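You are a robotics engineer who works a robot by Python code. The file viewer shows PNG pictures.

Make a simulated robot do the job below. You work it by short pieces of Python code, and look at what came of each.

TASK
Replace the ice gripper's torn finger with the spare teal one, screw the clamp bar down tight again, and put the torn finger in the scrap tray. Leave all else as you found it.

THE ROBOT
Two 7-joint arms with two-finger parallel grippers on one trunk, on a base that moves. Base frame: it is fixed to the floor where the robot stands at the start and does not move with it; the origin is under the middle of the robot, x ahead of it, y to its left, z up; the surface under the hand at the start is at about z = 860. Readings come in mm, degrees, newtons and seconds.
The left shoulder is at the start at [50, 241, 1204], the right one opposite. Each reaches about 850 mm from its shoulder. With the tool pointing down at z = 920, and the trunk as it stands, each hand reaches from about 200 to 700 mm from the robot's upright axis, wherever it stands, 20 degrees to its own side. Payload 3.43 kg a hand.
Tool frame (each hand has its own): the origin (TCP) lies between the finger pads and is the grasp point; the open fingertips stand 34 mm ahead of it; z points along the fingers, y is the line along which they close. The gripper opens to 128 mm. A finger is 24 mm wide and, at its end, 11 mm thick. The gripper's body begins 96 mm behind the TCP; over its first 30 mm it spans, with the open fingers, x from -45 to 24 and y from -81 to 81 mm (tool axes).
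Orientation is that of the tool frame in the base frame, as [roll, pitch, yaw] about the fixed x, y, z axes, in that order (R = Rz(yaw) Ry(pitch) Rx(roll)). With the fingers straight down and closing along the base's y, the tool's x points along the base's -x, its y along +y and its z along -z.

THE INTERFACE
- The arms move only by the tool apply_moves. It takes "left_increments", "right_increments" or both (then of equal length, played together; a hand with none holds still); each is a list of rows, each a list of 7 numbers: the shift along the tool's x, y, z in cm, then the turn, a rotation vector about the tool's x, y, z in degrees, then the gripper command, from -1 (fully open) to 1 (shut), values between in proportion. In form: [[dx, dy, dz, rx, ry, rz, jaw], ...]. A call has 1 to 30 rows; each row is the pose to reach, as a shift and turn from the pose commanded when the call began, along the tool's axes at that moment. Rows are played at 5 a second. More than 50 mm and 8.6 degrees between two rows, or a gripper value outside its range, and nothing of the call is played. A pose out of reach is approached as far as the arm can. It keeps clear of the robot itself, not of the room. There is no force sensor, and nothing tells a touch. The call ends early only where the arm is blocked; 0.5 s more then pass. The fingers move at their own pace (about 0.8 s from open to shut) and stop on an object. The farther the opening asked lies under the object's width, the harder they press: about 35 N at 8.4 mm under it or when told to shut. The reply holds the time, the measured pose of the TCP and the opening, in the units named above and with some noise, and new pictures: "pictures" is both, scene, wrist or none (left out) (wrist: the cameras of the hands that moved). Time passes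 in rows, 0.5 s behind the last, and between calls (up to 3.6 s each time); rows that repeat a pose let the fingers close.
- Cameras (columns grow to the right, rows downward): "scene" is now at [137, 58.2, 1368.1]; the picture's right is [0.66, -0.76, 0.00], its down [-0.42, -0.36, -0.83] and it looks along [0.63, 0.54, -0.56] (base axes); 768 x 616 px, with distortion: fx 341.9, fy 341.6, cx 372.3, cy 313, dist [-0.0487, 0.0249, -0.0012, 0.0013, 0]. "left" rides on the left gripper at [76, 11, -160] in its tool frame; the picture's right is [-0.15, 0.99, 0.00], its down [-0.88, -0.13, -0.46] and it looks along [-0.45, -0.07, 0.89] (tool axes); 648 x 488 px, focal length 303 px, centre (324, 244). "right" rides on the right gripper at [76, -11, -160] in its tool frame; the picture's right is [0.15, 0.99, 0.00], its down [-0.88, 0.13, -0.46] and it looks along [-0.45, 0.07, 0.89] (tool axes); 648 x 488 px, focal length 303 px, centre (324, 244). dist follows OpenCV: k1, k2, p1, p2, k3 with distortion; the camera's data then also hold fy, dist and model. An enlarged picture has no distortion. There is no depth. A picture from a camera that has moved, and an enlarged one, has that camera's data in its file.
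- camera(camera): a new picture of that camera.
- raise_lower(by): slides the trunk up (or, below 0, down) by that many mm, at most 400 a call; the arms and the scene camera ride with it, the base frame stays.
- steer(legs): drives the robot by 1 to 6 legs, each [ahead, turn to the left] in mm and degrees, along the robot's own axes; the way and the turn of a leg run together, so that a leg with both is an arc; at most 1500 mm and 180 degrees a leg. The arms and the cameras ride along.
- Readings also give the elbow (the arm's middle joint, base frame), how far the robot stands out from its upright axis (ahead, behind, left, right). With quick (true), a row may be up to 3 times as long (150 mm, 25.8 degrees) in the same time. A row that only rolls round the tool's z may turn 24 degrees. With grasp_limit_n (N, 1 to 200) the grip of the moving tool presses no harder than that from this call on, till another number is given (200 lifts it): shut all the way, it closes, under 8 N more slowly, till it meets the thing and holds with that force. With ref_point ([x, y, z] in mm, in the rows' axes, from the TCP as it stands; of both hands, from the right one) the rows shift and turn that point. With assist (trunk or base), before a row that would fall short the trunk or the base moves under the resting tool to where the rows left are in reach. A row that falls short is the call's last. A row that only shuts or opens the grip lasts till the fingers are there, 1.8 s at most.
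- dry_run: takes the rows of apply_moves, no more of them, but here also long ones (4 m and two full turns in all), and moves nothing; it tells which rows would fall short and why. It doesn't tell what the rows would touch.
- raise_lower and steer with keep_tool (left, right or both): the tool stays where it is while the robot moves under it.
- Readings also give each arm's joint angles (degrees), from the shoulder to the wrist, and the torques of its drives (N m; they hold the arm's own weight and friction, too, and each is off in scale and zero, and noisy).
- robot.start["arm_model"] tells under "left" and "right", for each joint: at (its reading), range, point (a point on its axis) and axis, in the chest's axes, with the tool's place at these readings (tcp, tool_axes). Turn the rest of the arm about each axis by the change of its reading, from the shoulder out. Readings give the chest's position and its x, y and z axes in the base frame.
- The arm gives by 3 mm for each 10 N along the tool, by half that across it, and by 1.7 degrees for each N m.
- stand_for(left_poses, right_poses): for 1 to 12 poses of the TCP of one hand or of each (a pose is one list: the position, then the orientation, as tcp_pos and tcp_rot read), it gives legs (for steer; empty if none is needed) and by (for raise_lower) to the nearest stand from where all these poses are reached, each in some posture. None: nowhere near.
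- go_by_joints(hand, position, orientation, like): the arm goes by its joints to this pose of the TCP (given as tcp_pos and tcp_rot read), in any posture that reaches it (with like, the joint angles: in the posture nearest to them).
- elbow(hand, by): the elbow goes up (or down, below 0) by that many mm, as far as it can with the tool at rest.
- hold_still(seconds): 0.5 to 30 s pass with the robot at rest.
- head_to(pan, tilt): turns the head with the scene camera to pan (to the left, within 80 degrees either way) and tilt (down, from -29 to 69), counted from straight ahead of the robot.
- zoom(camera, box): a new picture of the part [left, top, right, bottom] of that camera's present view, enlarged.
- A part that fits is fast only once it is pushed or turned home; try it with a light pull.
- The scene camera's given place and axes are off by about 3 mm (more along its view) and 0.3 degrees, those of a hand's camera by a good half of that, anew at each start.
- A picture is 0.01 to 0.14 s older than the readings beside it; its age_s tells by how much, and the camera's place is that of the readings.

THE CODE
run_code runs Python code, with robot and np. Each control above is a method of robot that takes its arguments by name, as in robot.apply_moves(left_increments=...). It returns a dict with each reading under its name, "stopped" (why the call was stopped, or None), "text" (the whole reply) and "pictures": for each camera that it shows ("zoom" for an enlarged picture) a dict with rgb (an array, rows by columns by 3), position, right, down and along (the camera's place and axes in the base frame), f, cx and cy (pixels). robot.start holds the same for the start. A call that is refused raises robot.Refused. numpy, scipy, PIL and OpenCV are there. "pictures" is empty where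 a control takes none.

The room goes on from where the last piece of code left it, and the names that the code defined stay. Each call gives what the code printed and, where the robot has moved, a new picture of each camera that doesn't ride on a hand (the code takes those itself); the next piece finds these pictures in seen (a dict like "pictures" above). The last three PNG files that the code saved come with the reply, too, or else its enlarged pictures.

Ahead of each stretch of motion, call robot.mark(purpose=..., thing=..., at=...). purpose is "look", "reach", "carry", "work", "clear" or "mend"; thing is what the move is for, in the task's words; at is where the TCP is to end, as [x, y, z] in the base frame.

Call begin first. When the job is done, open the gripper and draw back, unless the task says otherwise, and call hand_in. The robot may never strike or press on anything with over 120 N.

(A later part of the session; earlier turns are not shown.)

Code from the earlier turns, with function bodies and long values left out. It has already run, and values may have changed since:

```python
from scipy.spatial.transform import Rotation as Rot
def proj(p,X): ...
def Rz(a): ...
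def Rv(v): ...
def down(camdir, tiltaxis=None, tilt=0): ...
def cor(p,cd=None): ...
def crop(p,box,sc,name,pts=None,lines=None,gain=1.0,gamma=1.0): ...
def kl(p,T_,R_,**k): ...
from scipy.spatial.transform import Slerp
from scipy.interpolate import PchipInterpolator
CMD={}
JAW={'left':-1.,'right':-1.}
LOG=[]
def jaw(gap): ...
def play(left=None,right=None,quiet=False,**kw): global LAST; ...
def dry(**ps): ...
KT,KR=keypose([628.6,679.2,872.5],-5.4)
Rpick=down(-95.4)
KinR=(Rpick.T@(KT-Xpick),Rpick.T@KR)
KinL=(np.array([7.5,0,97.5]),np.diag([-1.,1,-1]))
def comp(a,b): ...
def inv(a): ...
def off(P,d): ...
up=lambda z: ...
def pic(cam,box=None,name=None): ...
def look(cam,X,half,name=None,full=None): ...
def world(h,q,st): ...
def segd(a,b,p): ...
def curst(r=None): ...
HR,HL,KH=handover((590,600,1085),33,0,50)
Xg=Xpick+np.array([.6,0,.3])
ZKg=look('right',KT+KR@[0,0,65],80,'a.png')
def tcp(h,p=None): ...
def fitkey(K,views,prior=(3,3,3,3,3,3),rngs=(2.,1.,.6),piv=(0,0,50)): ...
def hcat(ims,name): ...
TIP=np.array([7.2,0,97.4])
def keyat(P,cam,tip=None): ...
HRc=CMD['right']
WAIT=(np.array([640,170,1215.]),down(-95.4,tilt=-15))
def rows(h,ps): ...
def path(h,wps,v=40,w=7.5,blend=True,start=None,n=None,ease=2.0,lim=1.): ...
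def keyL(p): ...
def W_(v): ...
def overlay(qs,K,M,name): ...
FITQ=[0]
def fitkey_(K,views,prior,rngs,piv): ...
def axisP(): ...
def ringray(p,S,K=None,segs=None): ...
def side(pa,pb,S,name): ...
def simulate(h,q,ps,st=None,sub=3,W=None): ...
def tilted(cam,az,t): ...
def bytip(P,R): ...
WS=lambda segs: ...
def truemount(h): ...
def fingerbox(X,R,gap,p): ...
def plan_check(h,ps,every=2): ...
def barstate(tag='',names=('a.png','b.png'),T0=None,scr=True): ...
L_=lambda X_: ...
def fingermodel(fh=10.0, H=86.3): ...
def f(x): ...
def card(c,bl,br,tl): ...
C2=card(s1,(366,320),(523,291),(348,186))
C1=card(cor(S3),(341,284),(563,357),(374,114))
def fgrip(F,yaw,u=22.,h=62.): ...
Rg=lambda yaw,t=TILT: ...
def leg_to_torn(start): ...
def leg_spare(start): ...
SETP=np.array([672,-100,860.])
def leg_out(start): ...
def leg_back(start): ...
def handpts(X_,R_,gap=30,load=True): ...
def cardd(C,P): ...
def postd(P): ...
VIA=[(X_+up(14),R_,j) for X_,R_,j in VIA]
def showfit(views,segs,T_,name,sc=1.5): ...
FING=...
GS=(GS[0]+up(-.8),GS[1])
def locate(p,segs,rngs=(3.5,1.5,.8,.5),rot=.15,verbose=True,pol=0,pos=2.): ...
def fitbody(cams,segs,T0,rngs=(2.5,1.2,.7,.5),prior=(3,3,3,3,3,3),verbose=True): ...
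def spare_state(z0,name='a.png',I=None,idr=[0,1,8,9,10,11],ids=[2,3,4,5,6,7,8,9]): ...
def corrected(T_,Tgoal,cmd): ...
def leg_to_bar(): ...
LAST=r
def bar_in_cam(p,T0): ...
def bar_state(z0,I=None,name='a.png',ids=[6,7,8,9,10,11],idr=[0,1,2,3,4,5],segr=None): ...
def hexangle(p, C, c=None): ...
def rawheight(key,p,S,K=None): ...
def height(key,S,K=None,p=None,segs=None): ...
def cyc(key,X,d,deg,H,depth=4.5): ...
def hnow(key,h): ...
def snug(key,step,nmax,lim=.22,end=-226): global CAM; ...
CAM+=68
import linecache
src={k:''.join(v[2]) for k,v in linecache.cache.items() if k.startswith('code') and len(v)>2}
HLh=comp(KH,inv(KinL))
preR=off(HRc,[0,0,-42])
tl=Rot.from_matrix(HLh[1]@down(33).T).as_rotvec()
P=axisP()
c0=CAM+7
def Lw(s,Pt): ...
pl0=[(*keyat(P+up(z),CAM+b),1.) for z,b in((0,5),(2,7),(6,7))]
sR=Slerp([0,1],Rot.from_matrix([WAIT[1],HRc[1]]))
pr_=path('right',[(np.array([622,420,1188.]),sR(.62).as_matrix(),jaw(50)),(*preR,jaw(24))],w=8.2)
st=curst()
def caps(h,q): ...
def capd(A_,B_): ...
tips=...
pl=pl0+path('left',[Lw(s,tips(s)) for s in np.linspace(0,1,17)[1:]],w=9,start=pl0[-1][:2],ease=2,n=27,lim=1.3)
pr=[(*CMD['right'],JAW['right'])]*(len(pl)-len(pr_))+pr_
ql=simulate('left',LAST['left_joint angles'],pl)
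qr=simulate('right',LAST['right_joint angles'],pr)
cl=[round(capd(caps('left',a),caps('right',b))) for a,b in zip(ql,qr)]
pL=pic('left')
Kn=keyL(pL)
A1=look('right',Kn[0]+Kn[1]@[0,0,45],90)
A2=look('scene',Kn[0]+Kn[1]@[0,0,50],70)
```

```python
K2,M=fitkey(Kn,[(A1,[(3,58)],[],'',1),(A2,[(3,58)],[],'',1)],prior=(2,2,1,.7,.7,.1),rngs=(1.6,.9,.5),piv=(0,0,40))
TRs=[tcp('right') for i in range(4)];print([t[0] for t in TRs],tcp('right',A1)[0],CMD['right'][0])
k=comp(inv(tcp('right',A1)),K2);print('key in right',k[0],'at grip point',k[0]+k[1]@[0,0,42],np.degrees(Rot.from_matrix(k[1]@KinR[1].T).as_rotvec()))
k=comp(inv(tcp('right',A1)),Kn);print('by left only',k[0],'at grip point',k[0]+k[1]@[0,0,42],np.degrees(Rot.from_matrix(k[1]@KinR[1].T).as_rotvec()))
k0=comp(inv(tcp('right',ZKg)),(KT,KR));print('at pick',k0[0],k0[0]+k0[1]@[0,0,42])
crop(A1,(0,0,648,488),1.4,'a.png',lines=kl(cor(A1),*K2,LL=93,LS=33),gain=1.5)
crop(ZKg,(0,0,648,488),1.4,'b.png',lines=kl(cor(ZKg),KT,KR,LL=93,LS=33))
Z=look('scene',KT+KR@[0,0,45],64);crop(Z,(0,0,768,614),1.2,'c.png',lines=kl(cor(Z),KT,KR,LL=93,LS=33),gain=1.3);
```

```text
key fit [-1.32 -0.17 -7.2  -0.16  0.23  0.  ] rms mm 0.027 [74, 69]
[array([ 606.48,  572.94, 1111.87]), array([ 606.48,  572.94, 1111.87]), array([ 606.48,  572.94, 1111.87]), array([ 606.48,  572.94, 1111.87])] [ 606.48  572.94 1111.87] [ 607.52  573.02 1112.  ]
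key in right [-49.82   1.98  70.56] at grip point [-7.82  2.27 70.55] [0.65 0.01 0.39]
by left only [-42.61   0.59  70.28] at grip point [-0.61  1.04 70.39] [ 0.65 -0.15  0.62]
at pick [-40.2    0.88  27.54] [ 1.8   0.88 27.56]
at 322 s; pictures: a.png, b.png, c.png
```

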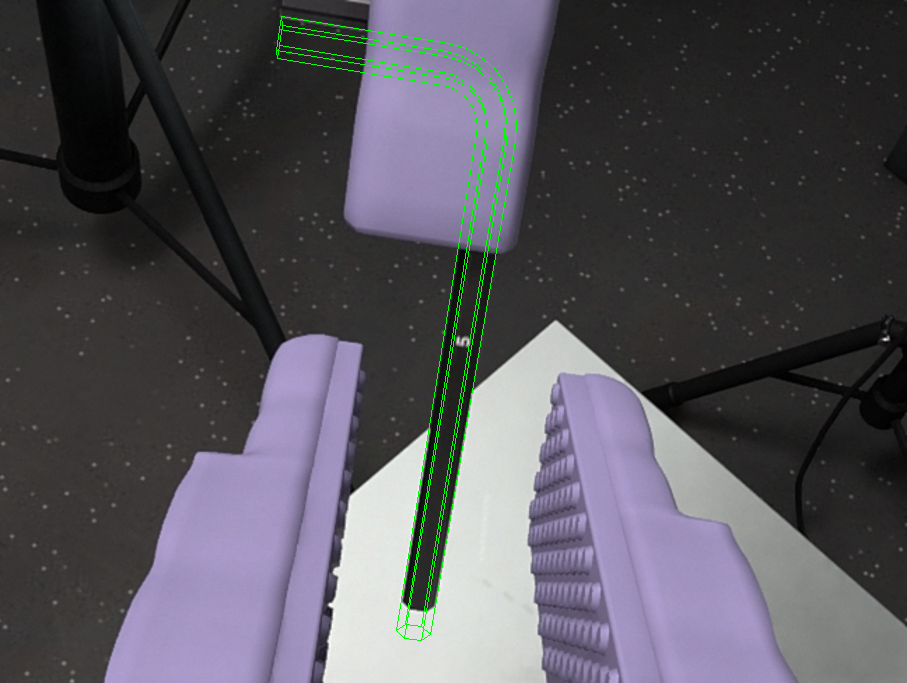

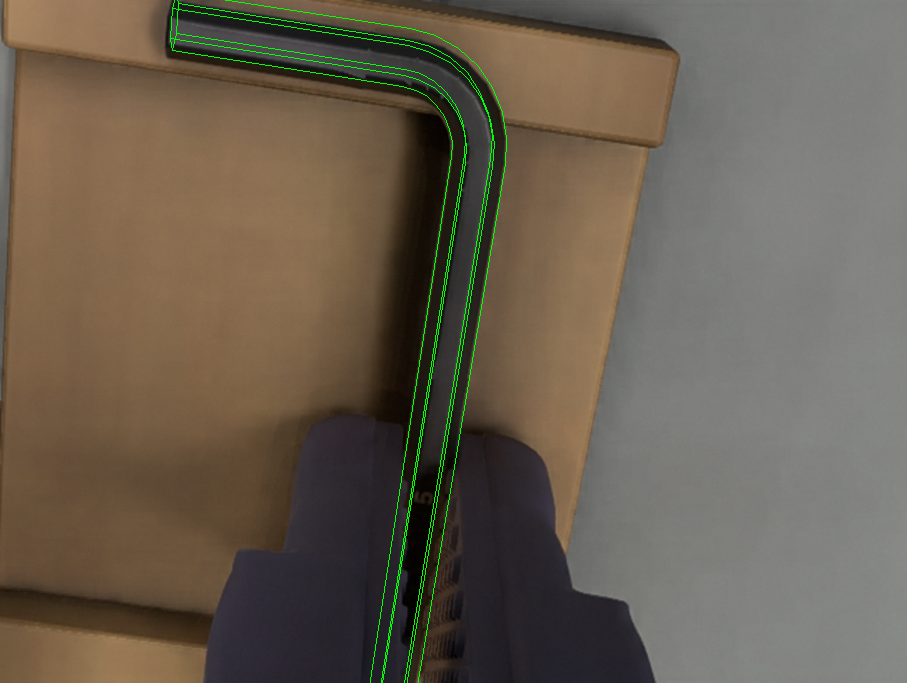

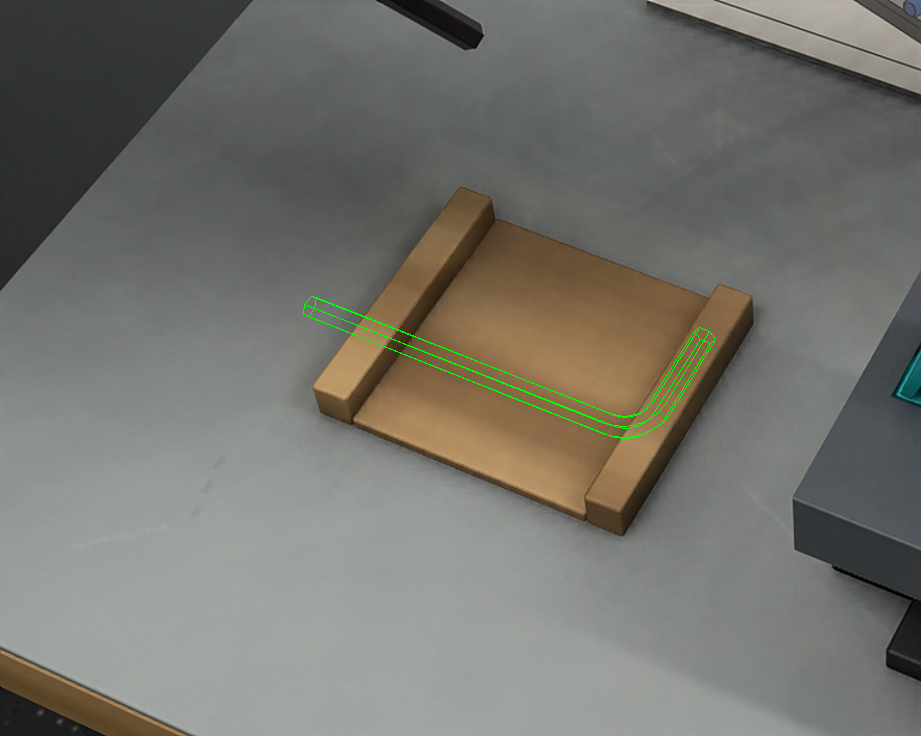

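```python
HR2=off(CMD['right'],[-2.3,1.2,43.0]);HR2=(HR2[0],HR2[1]@Rv([0,0,.4]))
robot.mark(purpose='reach',thing='hex key (take it over by its long arm)',at=HR2[0].tolist())
r=play(right=path('right',[(*HR2,jaw(13),14)],ease=1.5))
Kn=keyL(pic('left'))
A1=look('right',Kn[0]+Kn[1]@[0,0,60],90);A2=look('scene',Kn[0]+Kn[1]@[0,0,50],70)
k=comp(inv(tcp('right',A1)),Kn);print('by left only',k[0],'at grip point',k[0]+k[1]@[0,0,42])
K2,M=fitkey_(Kn,[(A1,[(3,58)],[],'',1),(A2,[(3,26)],[],'',1)],prior=(2,2,.01,.5,.5,.1),rngs=(1.6,.9,.5),piv=(0,0,40))
k=comp(inv(tcp('right',A1)),K2);print('fit',k[0],'at grip point',k[0]+k[1]@[0,0,42],FITQ)
crop(A1,(0,0,648,488),1.4,'a.png',lines=kl(cor(A1),*K2,LL=93,LS=33),gain=1.5)
crop(A2,(0,0,768,614),1.2,'b.png',lines=kl(cor(A2),*K2,LL=93,LS=33),gain=1.6)
look('left',Kn[0]+Kn[1]@[0,0,42],60,'c.png');
```

```text
t 324.0 stopped None base [197.7, 382.7, 18.6] chest [197.9, 384.3, 1214.0]
right [591.1, 598.7, 1083.0] [-179.3, -50.2, 122.5] gap 13.5 q [99.4, 25.6, -99.3, 89.8, 139.4, -50.9, 122.4] tau [15.04, 0.75, 6.88, -0.53, 0.49, 0.54, -0.04]
   off command [-0.29 -1.36  0.4 ] [0.09 0.23 0.29]
by left only [-41.01  -1.56  27.75] at grip point [ 0.99 -1.46 27.95]
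fit [-41.    -3.05  25.64] at grip point [ 1.   -3.04 25.79] [np.float64(0.4339622641509434)]
at 324 s; pictures: scene, a.png, b.png, c.png
```

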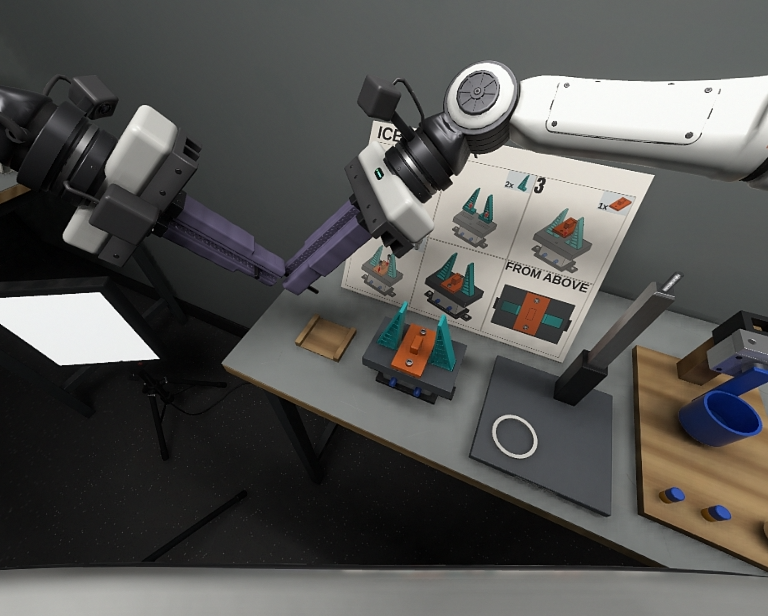

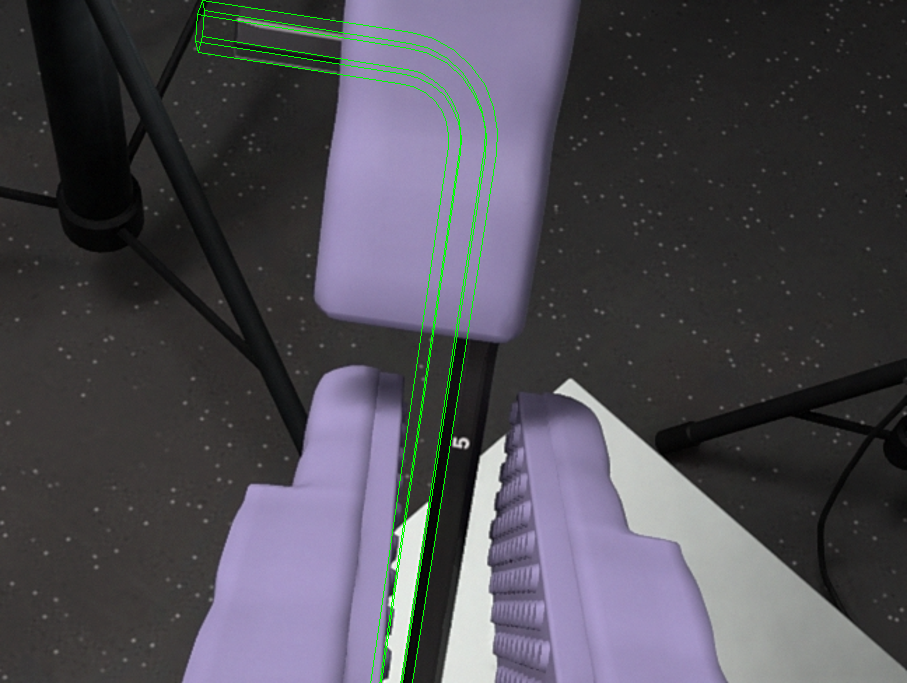

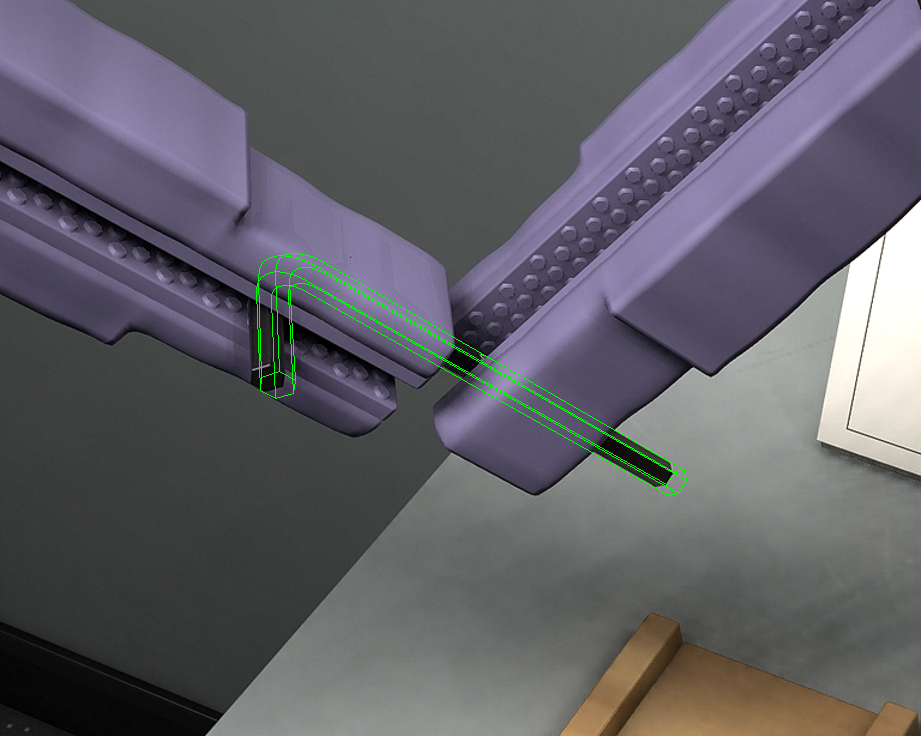

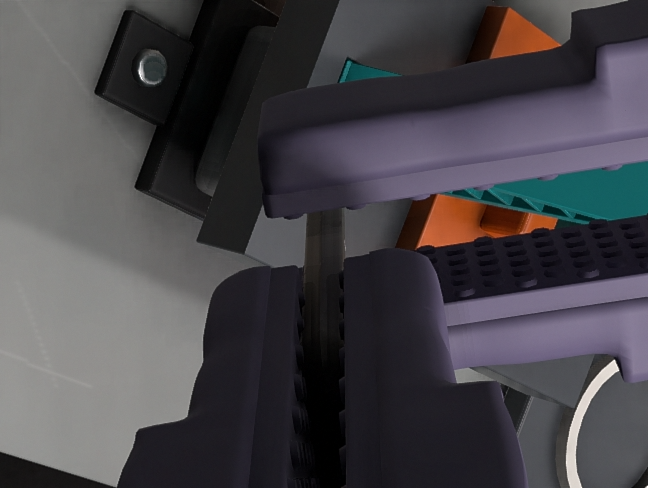

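```python
r=play(right=[(*HR2,jaw(8)),(*HR2,1.),(*HR2,1.)],quiet=True);print(r['right_finger_gap'],r['left_finger_gap'],r['right_joint torques'],r['left_joint torques'])
A1=look('right',Kn[0]+Kn[1]@[0,0,65],80,'a.png')
HL0=CMD['left'];PARK2=(np.array([468,790,1185.]),HL0[1])
pl=[(*HL0,jaw(20)),(*HL0,jaw(22))]+path('left',[(*off(HL0,[0,0,-62]),jaw(24),22),(*PARK2,jaw(60),35)],ease=1.5)
pl=[(X_,R_,min(j,jaw(20))) for X_,R_,j in pl]
Rmid=Slerp([0,1],Rot.from_matrix([Rpick,HR2[1]]))
pr_=path('right',[(HR2[0]+[12,12,-3],Rmid(.55).as_matrix(),1.),(Xg+up(135)+[-5,-5,0],Rmid(.14).as_matrix(),1.),(Xg+up(45),Rpick,1.),(Xg+up(9),Rpick,1.,16)],w=8.2,ease=1.5)
pr=[(*HR2,1.)]*5+pr_;print(len(pl),len(pr))
pl2=pl+[pl[-1]]*(len(pr)-len(pl))
ql=simulate('left',LAST['left_joint angles'],pl2);qr=plan_check('right',pr)
print([round(capd(caps('left',a),caps('right',b))) for a,b in zip(ql,qr)])
print('key end to left fingertip',[round(np.linalg.norm(b[0]+b[1]@[51,0,27.5]-(a[0]+a[1]@[0,0,34]))) for a,b in zip(pl2,pr)])
print(ql[-1].round(),world('left',ql[-1],curst())[2][3])
dry(left=pl2[1::2]+[pl2[-1]],right=pr[1::2]+[pr[-1]]);
```

```text
4.4 4.2 [14.77, -0.5, 6.65, -1.34, 0.73, 0.39, 0.05] [9.65, -2.78, 6.24, -1.11, 0.16, -0.78, -0.01]
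11 27
27 rows; post clearance [71, 71, 71, 71, 71, 68, 58, 51, 47, 45, 47, 52, 60, 70, 80, 90, 100, 108, 113, 117, 118, 114, 102, 92, 87, 84, 84] 
  end q [  91.  -12. -107.   55.  101.  -76.    0.] err 0.0
[-5, -5, -1, 14, 33, 53, 74, 101, 132, 166, 178, 178, 177, 172, 160, 148, 137, 126, 117, 108, 102, 99, 109, 127, 132, 133, 133]
key end to left fingertip [29, 29, 24, 12, 20, 37, 58, 86, 120, 159, 176, 182, 189, 196, 203, 211, 219, 228, 237, 248, 259, 274, 305, 335, 349, 360, 362]
[123.  84. -96. 108. -49.  86.  46.] [ 112.12  933.12 1241.66]
every row is in reach
at 326 s; pictures: scene, a.png
```

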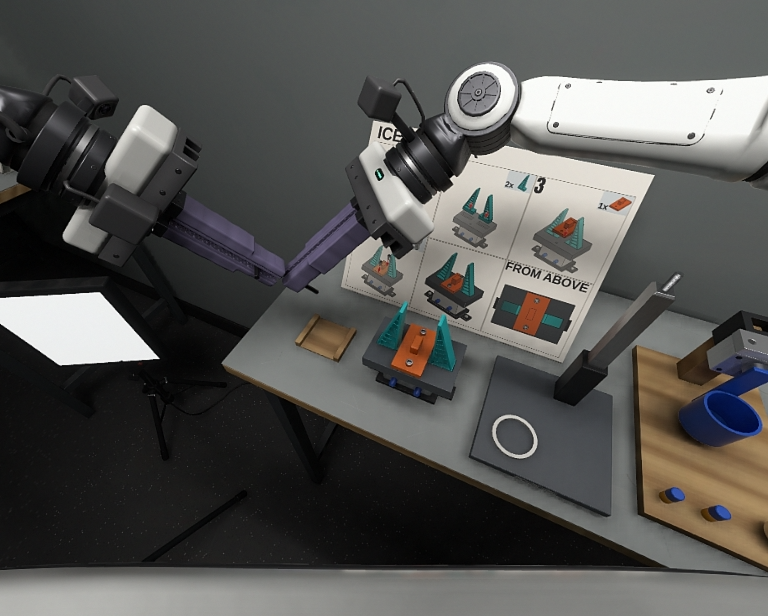

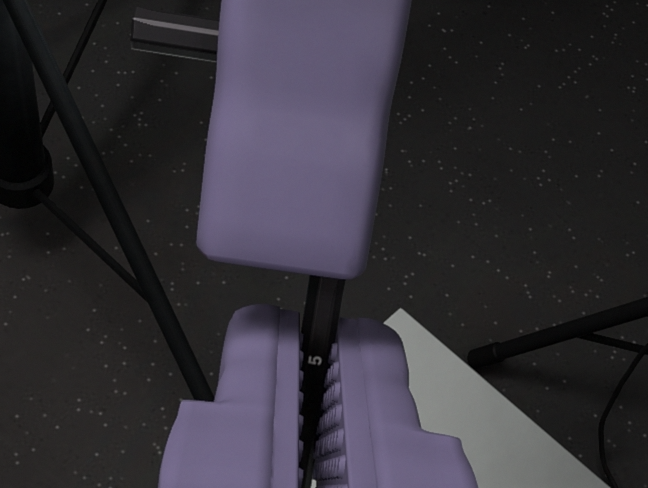

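```python
robot.mark(purpose='carry',thing='hex key back to its wooden rest',at=Xg.tolist())
r=play(left=[(*HL0,jaw(20))],quiet=True);print(r['left_finger_gap'],r['right_finger_gap'])
assert r['left_finger_gap']>15 and 3<r['right_finger_gap']<6
pl=path('left',[(*off(HL0,[0,0,-62]),jaw(20),22),(*PARK2,jaw(70),35)],ease=1.5);pl+=[(*PARK2,-1.)]
pr=[(*HR2,1.)]*4+pr_
r=play(left=pl,right=pr)
B1=look('right',KT+KR@[0,0,65]+up(9),80);B2=look('scene',KT+KR@[0,0,45],64)
Kp=comp(tcp('right',B1),k0)
crop(B1,(0,0,648,488),1.4,'a.png',lines=kl(cor(B1),*Kp,LL=93,LS=33)+kl(cor(B1),KT,KR,LL=93,LS=33)[:0])
crop(B2,(0,0,768,614),1.2,'b.png',lines=kl(cor(B2),KT,KR,LL=93,LS=33),gain=1.4);
```

```text
20.2 4.4
t 331.8 stopped None base [197.6, 382.7, 18.6] chest [197.8, 384.3, 1213.9]
left [469.3, 789.5, 1186.7] [139.8, 0.4, 33.2] gap 127.9 q [123.2, 83.3, -97.0, 107.2, -48.4, 85.7, 45.7] tau [6.7, -5.96, 6.1, -0.85, 0.48, -0.58, -0.01]
   off command [ 1.3 -0.5  1.7] [-0.39  0.23  0.2 ]
right [625.3, 636.8, 907.9] [179.9, 0.1, -95.3] gap 4.4 q [91.4, -12.0, -108.1, 55.4, 101.9, -75.7, 0.0] tau [16.42, -0.15, 4.46, -1.04, -0.11, 0.07, 0.06]
   off command [ 0.05 -0.59 -1.4 ] [0.11 0.09 0.1 ]
at 332 s; pictures: scene, a.png, b.png
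```

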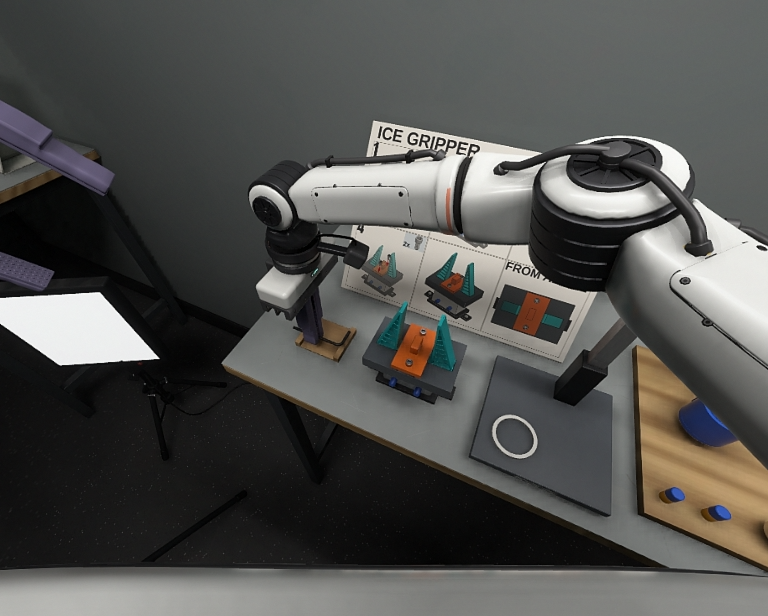

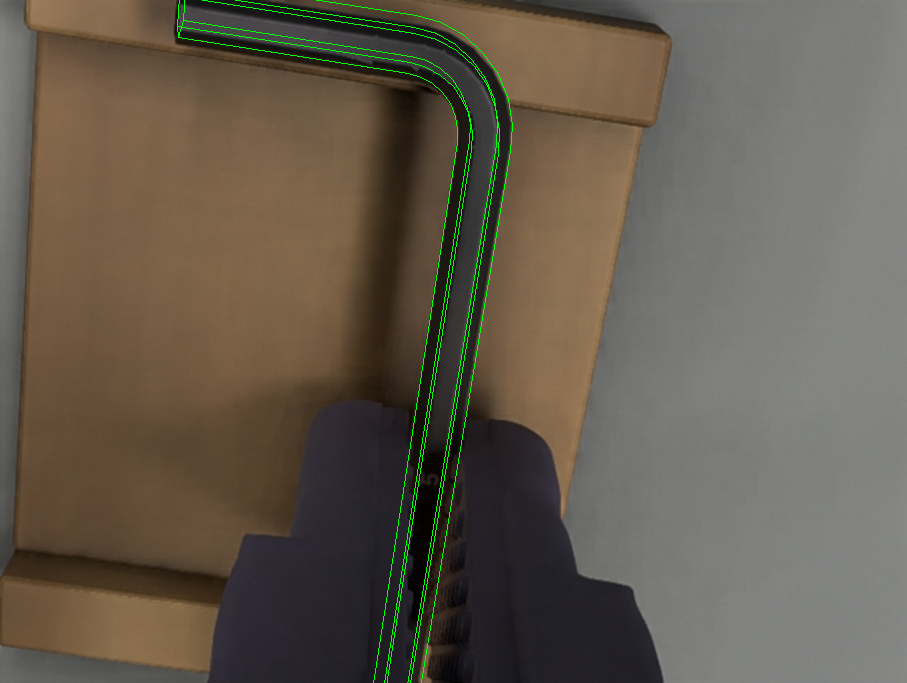

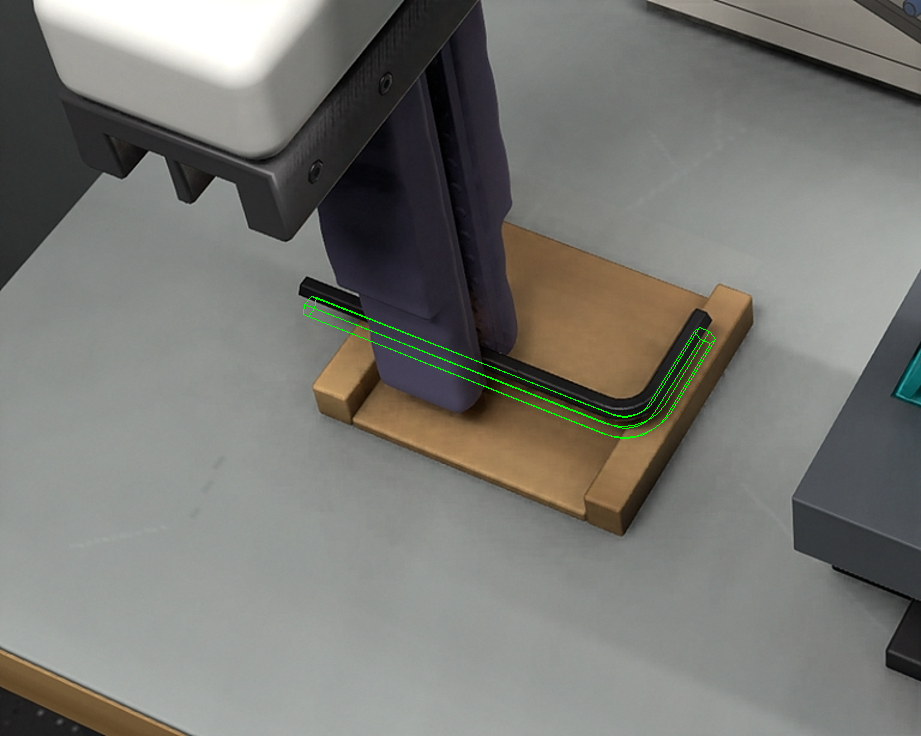

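```python
Xl=Xg+np.array([0,-.4,0])
r=play(right=[(Xl+up(5),Rpick,1.),(Xl+up(1.5),Rpick,1.),(Xl,Rpick,1.),(Xl,Rpick,1.),(Xl,Rpick,jaw(22))])
B1=look('right',KT+KR@[0,0,65],80);B2=look('scene',KT+KR@[0,0,45],64)
crop(B1,(0,0,648,488),1.4,'a.png',lines=kl(cor(B1),KT,KR,LL=93,LS=33))
crop(B2,(0,0,768,614),1.2,'b.png',lines=kl(cor(B2),KT,KR,LL=93,LS=33),gain=1.4)
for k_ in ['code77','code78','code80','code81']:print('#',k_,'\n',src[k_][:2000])
```

```text
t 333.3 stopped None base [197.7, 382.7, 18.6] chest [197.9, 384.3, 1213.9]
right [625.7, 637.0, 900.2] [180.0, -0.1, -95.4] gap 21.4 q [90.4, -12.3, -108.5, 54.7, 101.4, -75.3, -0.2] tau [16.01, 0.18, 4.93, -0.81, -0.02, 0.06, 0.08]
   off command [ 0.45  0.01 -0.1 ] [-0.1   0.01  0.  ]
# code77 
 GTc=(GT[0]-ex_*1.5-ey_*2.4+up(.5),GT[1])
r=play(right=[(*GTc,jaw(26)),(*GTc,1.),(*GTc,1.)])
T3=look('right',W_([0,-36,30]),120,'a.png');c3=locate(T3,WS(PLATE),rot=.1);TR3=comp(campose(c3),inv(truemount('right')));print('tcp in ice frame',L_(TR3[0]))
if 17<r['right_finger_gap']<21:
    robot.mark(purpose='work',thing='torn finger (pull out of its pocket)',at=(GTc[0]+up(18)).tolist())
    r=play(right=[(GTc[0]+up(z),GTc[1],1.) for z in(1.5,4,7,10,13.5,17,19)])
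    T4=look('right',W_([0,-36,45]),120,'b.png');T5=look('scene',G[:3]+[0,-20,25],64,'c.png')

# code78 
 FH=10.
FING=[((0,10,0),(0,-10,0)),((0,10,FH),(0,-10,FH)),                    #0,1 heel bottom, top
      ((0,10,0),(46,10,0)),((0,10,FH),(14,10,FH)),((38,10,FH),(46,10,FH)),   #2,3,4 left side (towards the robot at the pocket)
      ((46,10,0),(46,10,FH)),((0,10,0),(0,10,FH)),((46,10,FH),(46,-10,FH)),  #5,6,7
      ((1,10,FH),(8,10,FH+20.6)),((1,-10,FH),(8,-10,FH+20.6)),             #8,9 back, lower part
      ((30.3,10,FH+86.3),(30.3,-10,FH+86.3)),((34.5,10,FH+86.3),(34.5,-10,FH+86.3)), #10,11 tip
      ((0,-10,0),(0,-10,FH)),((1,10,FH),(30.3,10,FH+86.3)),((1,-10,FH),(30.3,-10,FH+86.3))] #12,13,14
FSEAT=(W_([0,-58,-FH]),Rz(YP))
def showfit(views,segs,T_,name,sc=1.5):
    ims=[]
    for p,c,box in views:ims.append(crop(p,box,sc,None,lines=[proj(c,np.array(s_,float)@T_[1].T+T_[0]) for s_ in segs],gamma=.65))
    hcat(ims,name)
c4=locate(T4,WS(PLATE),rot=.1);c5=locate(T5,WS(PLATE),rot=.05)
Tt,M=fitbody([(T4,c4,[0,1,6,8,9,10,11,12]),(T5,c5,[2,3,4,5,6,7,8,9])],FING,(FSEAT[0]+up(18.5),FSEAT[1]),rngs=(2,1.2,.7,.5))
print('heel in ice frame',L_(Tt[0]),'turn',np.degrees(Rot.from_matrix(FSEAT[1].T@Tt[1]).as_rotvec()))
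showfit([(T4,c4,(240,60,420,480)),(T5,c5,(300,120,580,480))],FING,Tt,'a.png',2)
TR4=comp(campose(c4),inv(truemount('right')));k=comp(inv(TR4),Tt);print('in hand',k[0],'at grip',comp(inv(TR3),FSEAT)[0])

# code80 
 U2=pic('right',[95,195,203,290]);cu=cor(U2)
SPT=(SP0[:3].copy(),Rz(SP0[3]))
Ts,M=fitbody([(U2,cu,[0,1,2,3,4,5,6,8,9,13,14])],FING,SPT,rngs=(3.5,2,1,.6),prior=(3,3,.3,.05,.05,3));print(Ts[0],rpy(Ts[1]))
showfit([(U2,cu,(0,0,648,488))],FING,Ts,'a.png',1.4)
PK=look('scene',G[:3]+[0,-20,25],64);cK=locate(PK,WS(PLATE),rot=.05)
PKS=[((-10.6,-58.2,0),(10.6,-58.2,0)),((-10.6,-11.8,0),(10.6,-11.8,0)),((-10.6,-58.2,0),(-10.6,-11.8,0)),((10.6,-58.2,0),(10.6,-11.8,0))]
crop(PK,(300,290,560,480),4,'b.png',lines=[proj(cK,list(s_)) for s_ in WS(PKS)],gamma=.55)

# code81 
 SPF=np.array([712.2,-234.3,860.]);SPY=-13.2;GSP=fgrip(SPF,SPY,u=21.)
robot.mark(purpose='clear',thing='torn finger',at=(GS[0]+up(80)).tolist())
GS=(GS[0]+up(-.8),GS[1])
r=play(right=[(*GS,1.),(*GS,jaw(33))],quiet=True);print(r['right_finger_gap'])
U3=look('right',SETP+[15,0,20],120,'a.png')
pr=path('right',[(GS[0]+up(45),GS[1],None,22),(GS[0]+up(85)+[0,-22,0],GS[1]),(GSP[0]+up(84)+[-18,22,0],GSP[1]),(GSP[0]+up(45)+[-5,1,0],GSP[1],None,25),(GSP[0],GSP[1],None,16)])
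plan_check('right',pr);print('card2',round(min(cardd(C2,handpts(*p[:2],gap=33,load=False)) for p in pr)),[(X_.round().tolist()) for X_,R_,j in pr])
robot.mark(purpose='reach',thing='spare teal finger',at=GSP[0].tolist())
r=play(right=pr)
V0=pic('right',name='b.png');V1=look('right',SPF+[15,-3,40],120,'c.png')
at 333 s; pictures: scene, a.png, b.png
```

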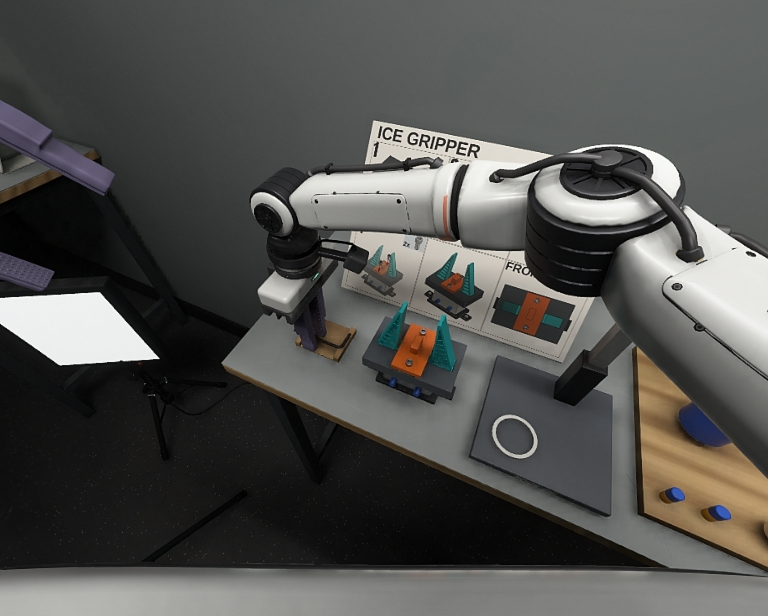

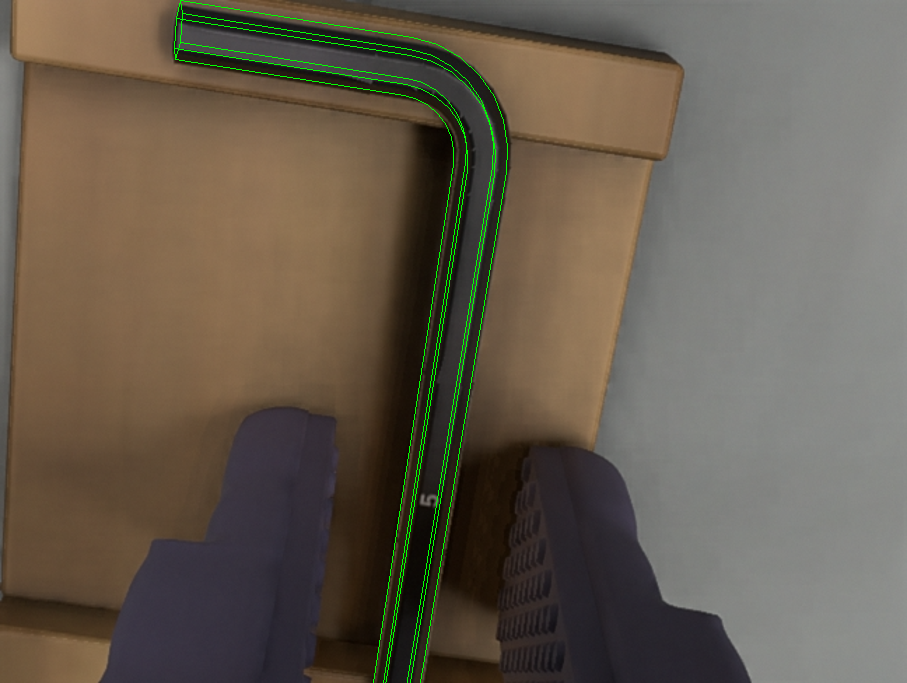

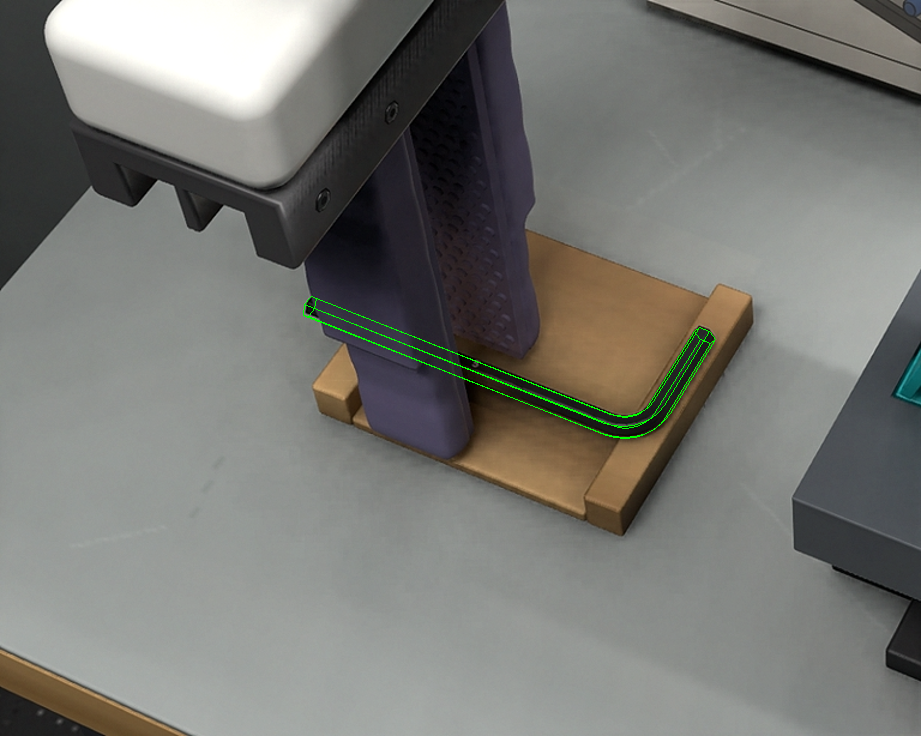

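```python
J33=jaw(33)
way=[(Xl+up(40),Rpick,jaw(22),22),(Xl+up(150)+[0,-15,0],down(-97,tilt=-2),J33),(np.array([640,520,1098.]),down(-103,tilt=-8),J33)]+[(X_,R_,J33) for X_,R_,j in VIA]+[(GS[0]+up(95)+[12,17,0],Rg(-7,10),J33)]
pr=path('right',way,v=45,w=8);qs_=plan_check('right',pr)
ICEP=np.array([W_([x_,y_,z_]) for x_ in(-10,10) for y_ in(-25,25) for z_ in(86,60)])
print('hand-post',round(min(postd(handpts(*p[:2],gap=33,load=False)) for p in pr)),'cards',round(min(cardd(C1,handpts(*p[:2],gap=33,load=False)) for p in pr)),round(min(cardd(C2,handpts(*p[:2],gap=33,load=False)) for p in pr)))
print('ice',[round(np.linalg.norm(handpts(*p[:2],gap=33,load=False)[:,None]-ICEP[None],axis=2).min()) for p in pr])
print([X_.round().tolist() for X_,R_,j in pr])
print([ (r_['time_s'],r_['right_tcp_pos'],r_['right_joint angles'],r_['right_elbow']) for r_ in LOG if r_['right_tcp_pos'][1]<0])
print([world('right',q_,curst())[2][3].round().tolist() for q_ in qs_[::3]])
dry(right=pr[1::2]+[pr[-1],(*GS,J33)]);
```

```text
24 rows; post clearance [84, 87, 93, 102, 115, 117, 117, 123, 137, 134, 92, 56, 34, 28, 35, 47, 70, 99, 131, 162, 188, 213, 233, 240] 
  end q [ 117.  104. -104.   99.   82.  -93.   20.] err 0.0
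hand-post 48 cards 66 156
ice [37, 47, 69, 108, 129, 113, 81, 51, 42, 40, 55, 83, 121, 163, 204, 241, 281, 314, 343, 371, 397, 421, 439, 445]
[[625.0, 637.0, 904.0], [625.0, 637.0, 918.0], [625.0, 637.0, 945.0], [625.0, 633.0, 990.0], [625.0, 626.0, 1038.0], [627.0, 608.0, 1066.0], [633.0, 565.0, 1089.0], [640.0, 519.0, 1098.0], [648.0, 476.0, 1098.0], [658.0, 433.0, 1099.0], [668.0, 389.0, 1099.0], [681.0, 348.0, 1099.0], [700.0, 310.0, 1100.0], [723.0, 274.0, 1101.0], [741.0, 237.0, 1102.0], [746.0, 197.0, 1102.0], [748.0, 153.0, 1100.0], [749.0, 107.0, 1096.0], [750.0, 63.0, 1091.0], [748.0, 23.0, 1083.0], [739.0, -15.0, 1066.0], [724.0, -52.0, 1043.0], [710.0, -78.0, 1023.0], [706.0, -87.0, 1016.0]]
[(177.2, [693.1, -103.0, 923.6], [80.1, 104.3, -91.3, 96.8, 87.8, -71.4, 22.0], [368.6, -134.9, 1211.9]), (178.2, [693.4, -102.6, 920.2], [80.1, 104.1, -91.7, 96.3, 88.4, -71.0, 21.6], [368.6, -134.9, 1212.6]), (181.1, [732.1, -239.8, 923.5], [73.7, 93.5, -86.0, 57.2, 98.1, -72.3, -5.1], [425.5, -119.9, 1203.1]), (182.5, [732.0, -239.9, 923.4], [73.7, 93.5, -86.0, 57.2, 98.1, -72.3, -5.1], [425.5, -119.9, 1203.1])]
[[579.0, 349.0, 1212.0], [585.0, 334.0, 1260.0], [607.0, 242.0, 1319.0], [605.0, 88.0, 1315.0], [553.0, -25.0, 1284.0], [501.0, -79.0, 1256.0], [443.0, -114.0, 1221.0], [395.0, -129.0, 1193.0]]
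every row is in reach
at 333 s; pictures: scene
```

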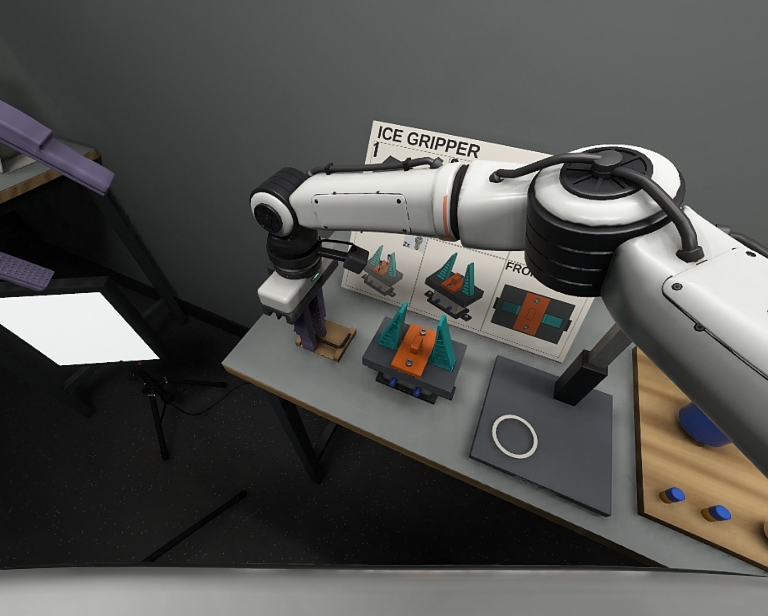

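```python
way=[(Xl+up(40),Rpick,jaw(22),22),(Xl+up(150)+[0,-15,0],down(-97,tilt=-2),J33),(np.array([640,520,1104.]),down(-103,tilt=-8),J33)]+[(X_+up(z_),R_,J33) for (X_,R_,j),z_ in zip(VIA,(14,14,4))]+[(GS[0]+up(95)+[12,17,0],Rg(-7,10),J33)]
pr=path('right',way,v=42,w=8);qs_=plan_check('right',pr)
rr=robot.dry_run(right_increments=rows('right',pr));print(rr['text'])
assert 'every row' in rr['text'] and len(pr)<=30
robot.mark(purpose='reach',thing='torn finger',at=GS[0].tolist())
r=play(right=pr)
E0=pic('right',name='a.png');E1=look('right',SETP+[20,0,45],90);cE=cor(E1)
TF=(SETP.copy(),Rz(-10))
crop(E1,(0,0,648,488),1.4,'b.png',lines=[proj(cE,np.array(s_,float)@TF[1].T+TF[0]) for s_ in FING],gamma=.7);
```

```text
25 rows; post clearance [84, 87, 93, 102, 114, 118, 117, 123, 134, 151, 118, 82, 55, 42, 42, 51, 65, 86, 112, 140, 168, 192, 215, 233, 240] 
  end q [ 117.  104. -104.   99.   82.  -93.   20.] err 0.0
every row is in reach
t 338.7 stopped None base [197.7, 382.7, 18.6] chest [197.1, 384.7, 1209.4]
right [705.8, -85.9, 1016.5] [-179.9, 9.9, 173.2] gap 32.4 q [112.9, 103.6, -100.6, 98.5, 82.8, -93.1, 20.2] tau [3.64, -5.73, 6.36, 0.86, -0.18, 0.05, -0.01]
   off command [0.13 0.92 0.8 ] [-0.09  0.11  0.18]
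at 339 s; pictures: scene, a.png, b.png
```

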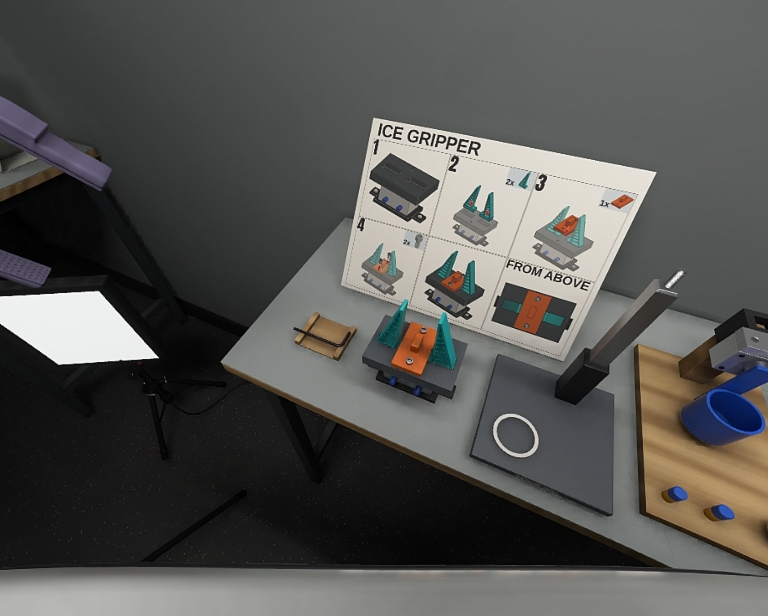

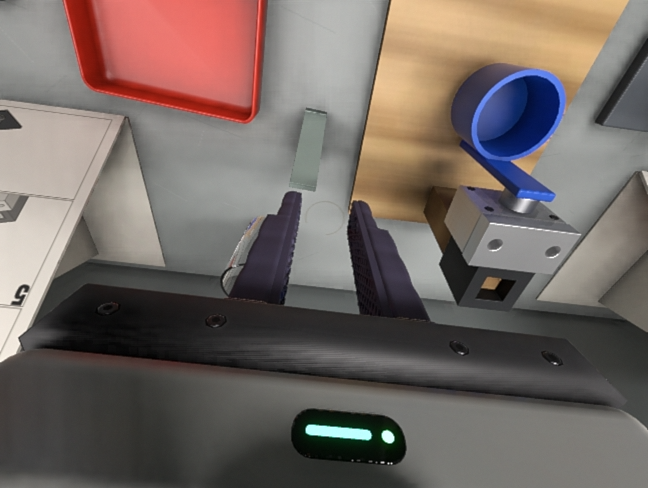

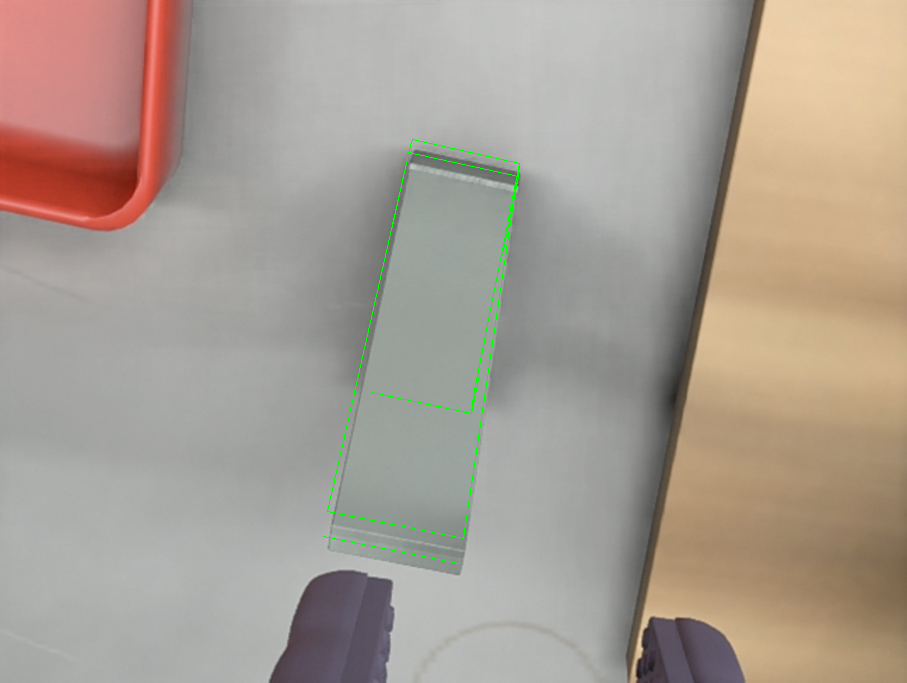

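```python
GS2=(GS[0]+Rz(-10)@[1.5,0,0],GS[1])
pr=path('right',[(GS2[0]+up(52)+[0,1,0],GS2[1],J33,22),(*GS2,J33,16)],ease=1.5)
print([X_.round().tolist() for X_,R_,j in pr])
r=play(right=pr)
E2=pic('right');E3=look('right',SETP+[15,0,20],120,'b.png')
RIM=np.array([(683,-153,885),(658,-289,885),(557,-270,885),(579,-134,885),(683,-153,885)],float)
hcat([crop(p_,(0,0,648,488),1,None,lines=[proj(cor(p_),RIM)],pts=proj(cor(p_),[[619,-212,862]])) for p_ in(E0,E2)],'a.png')
```

```text
[[703.0, -90.0, 1009.0], [698.0, -99.0, 989.0], [695.0, -103.0, 971.0], [695.0, -104.0, 955.0], [695.0, -104.0, 939.0], [695.0, -104.0, 925.0], [695.0, -104.0, 921.0]]
t 340.5 stopped None base [197.7, 382.7, 18.6] chest [196.9, 385.0, 1207.5]
right [696.5, -103.0, 919.8] [179.9, 8.1, 169.8] gap 32.4 q [106.7, 105.3, -111.8, 96.1, 82.2, -77.4, 21.4] tau [3.65, -3.39, 6.4, 1.15, -0.11, 0.16, -0.02]
   off command [ 1.36  1.08 -0.9 ] [ 0.08 -0.12 -0.19]
at 340 s; pictures: scene, b.png, a.png
```

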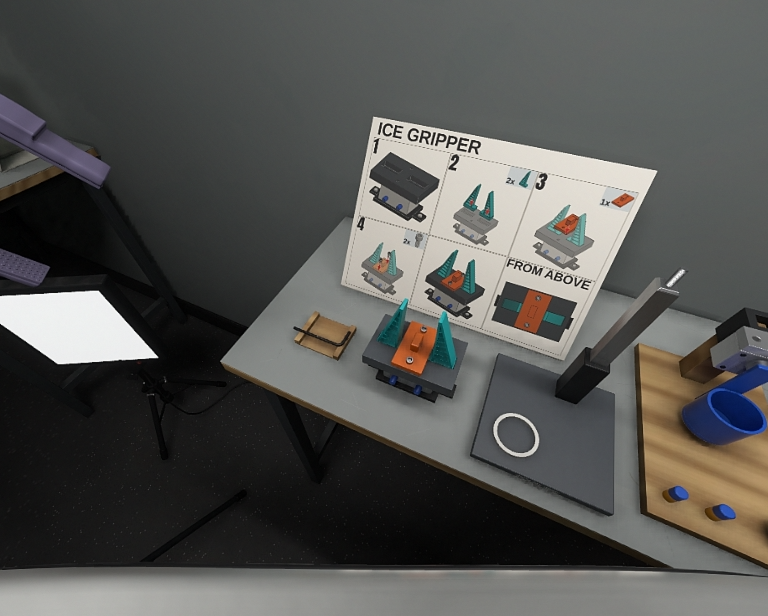

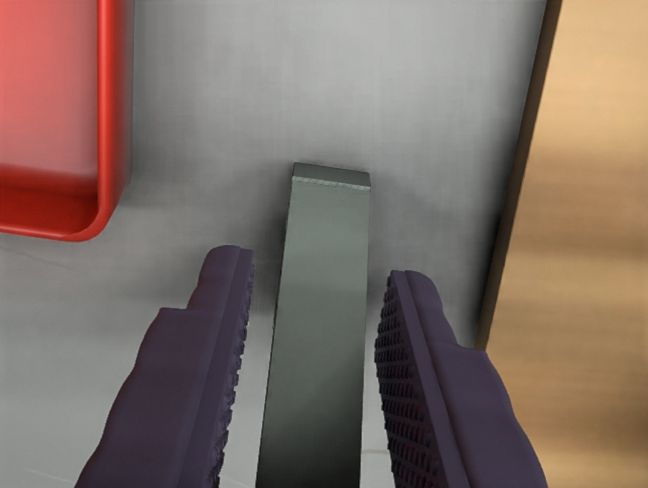

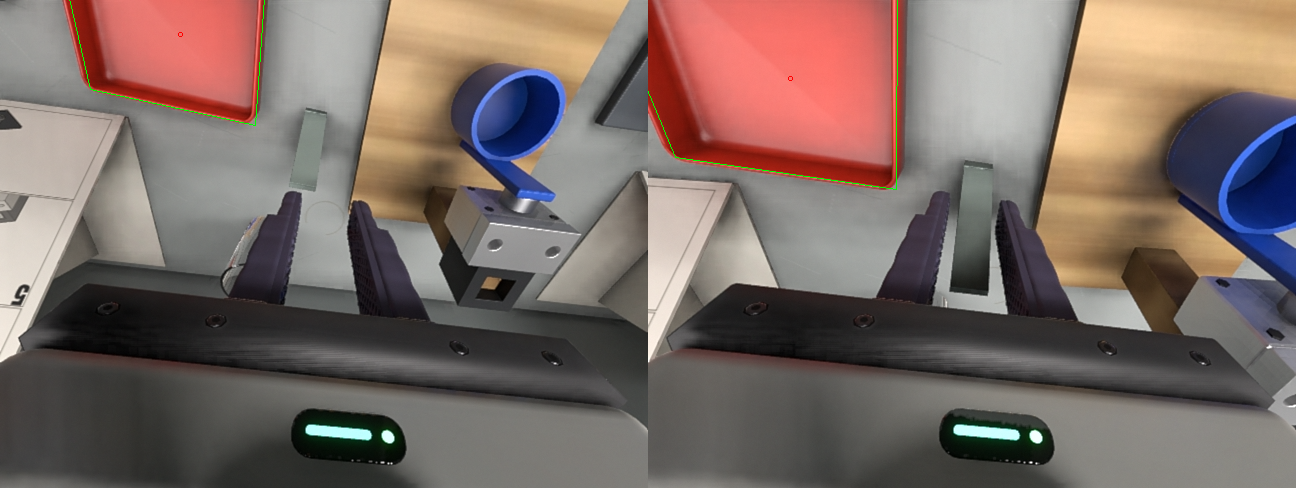

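```python
r=play(right=[(*GS2,jaw(25)),(*GS2,1.),(*GS2,1.)],quiet=True);print(r['right_finger_gap'])
assert 17<r['right_finger_gap']<21
GTR=(np.array([620.,-212.,GS2[0][2]+2.3]),GS2[1])
pr=path('right',[(GS2[0]+up(30),GS2[1],1.,14),(GS2[0]+up(54)+[-14,-22,0],GS2[1],1.,25),(GTR[0]+up(50)+[12,18,0],GS2[1],1.,30),(GTR[0]+up(24),GS2[1],1.,20),(GTR[0]+up(6),GS2[1],1.,10),(*GTR,1.,4)],ease=1.5)
plan_check('right',pr);print([X_.round().tolist() for X_,R_,j in pr],round(min(cardd(C2,handpts(*p[:2])) for p in pr)))
rr=robot.dry_run(right_increments=rows('right',pr));assert 'every row' in rr['text']
robot.mark(purpose='carry',thing='torn finger into the scrap tray',at=GTR[0].tolist())
r=play(right=pr)
E4=pic('right',name='a.png');E5=look('right',GTR[0]+[-7,1,-42],120,'b.png')
```

```text
18.7
13 rows; post clearance [252, 252, 253, 269, 279, 279, 279, 279, 279, 279, 279, 279, 279] 
  end q [ 109.  119. -106.   88.   81.  -82.   -0.] err 0.0
[[695.0, -104.0, 925.0], [695.0, -104.0, 938.0], [695.0, -104.0, 953.0], [685.0, -120.0, 972.0], [671.0, -141.0, 975.0], [651.0, -168.0, 974.0], [634.0, -191.0, 973.0], [625.0, -205.0, 964.0], [620.0, -212.0, 946.0], [620.0, -212.0, 935.0], [620.0, -212.0, 928.0], [620.0, -212.0, 924.0], [620.0, -212.0, 923.0]] 65
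t 344.8 stopped None base [197.7, 382.7, 18.6] chest [196.9, 385.2, 1207.0]
right [619.4, -212.1, 924.2] [-180.0, 8.1, 169.8] gap 18.7 q [108.6, 119.0, -105.9, 88.6, 81.1, -82.1, -0.1] tau [-0.34, -4.33, 5.56, 1.0, 0.19, 0.03, 0.06]
   off command [-0.6 -0.1  1.2] [-0.02 -0.1  -0.2 ]
at 345 s; pictures: scene, a.png, b.png
```

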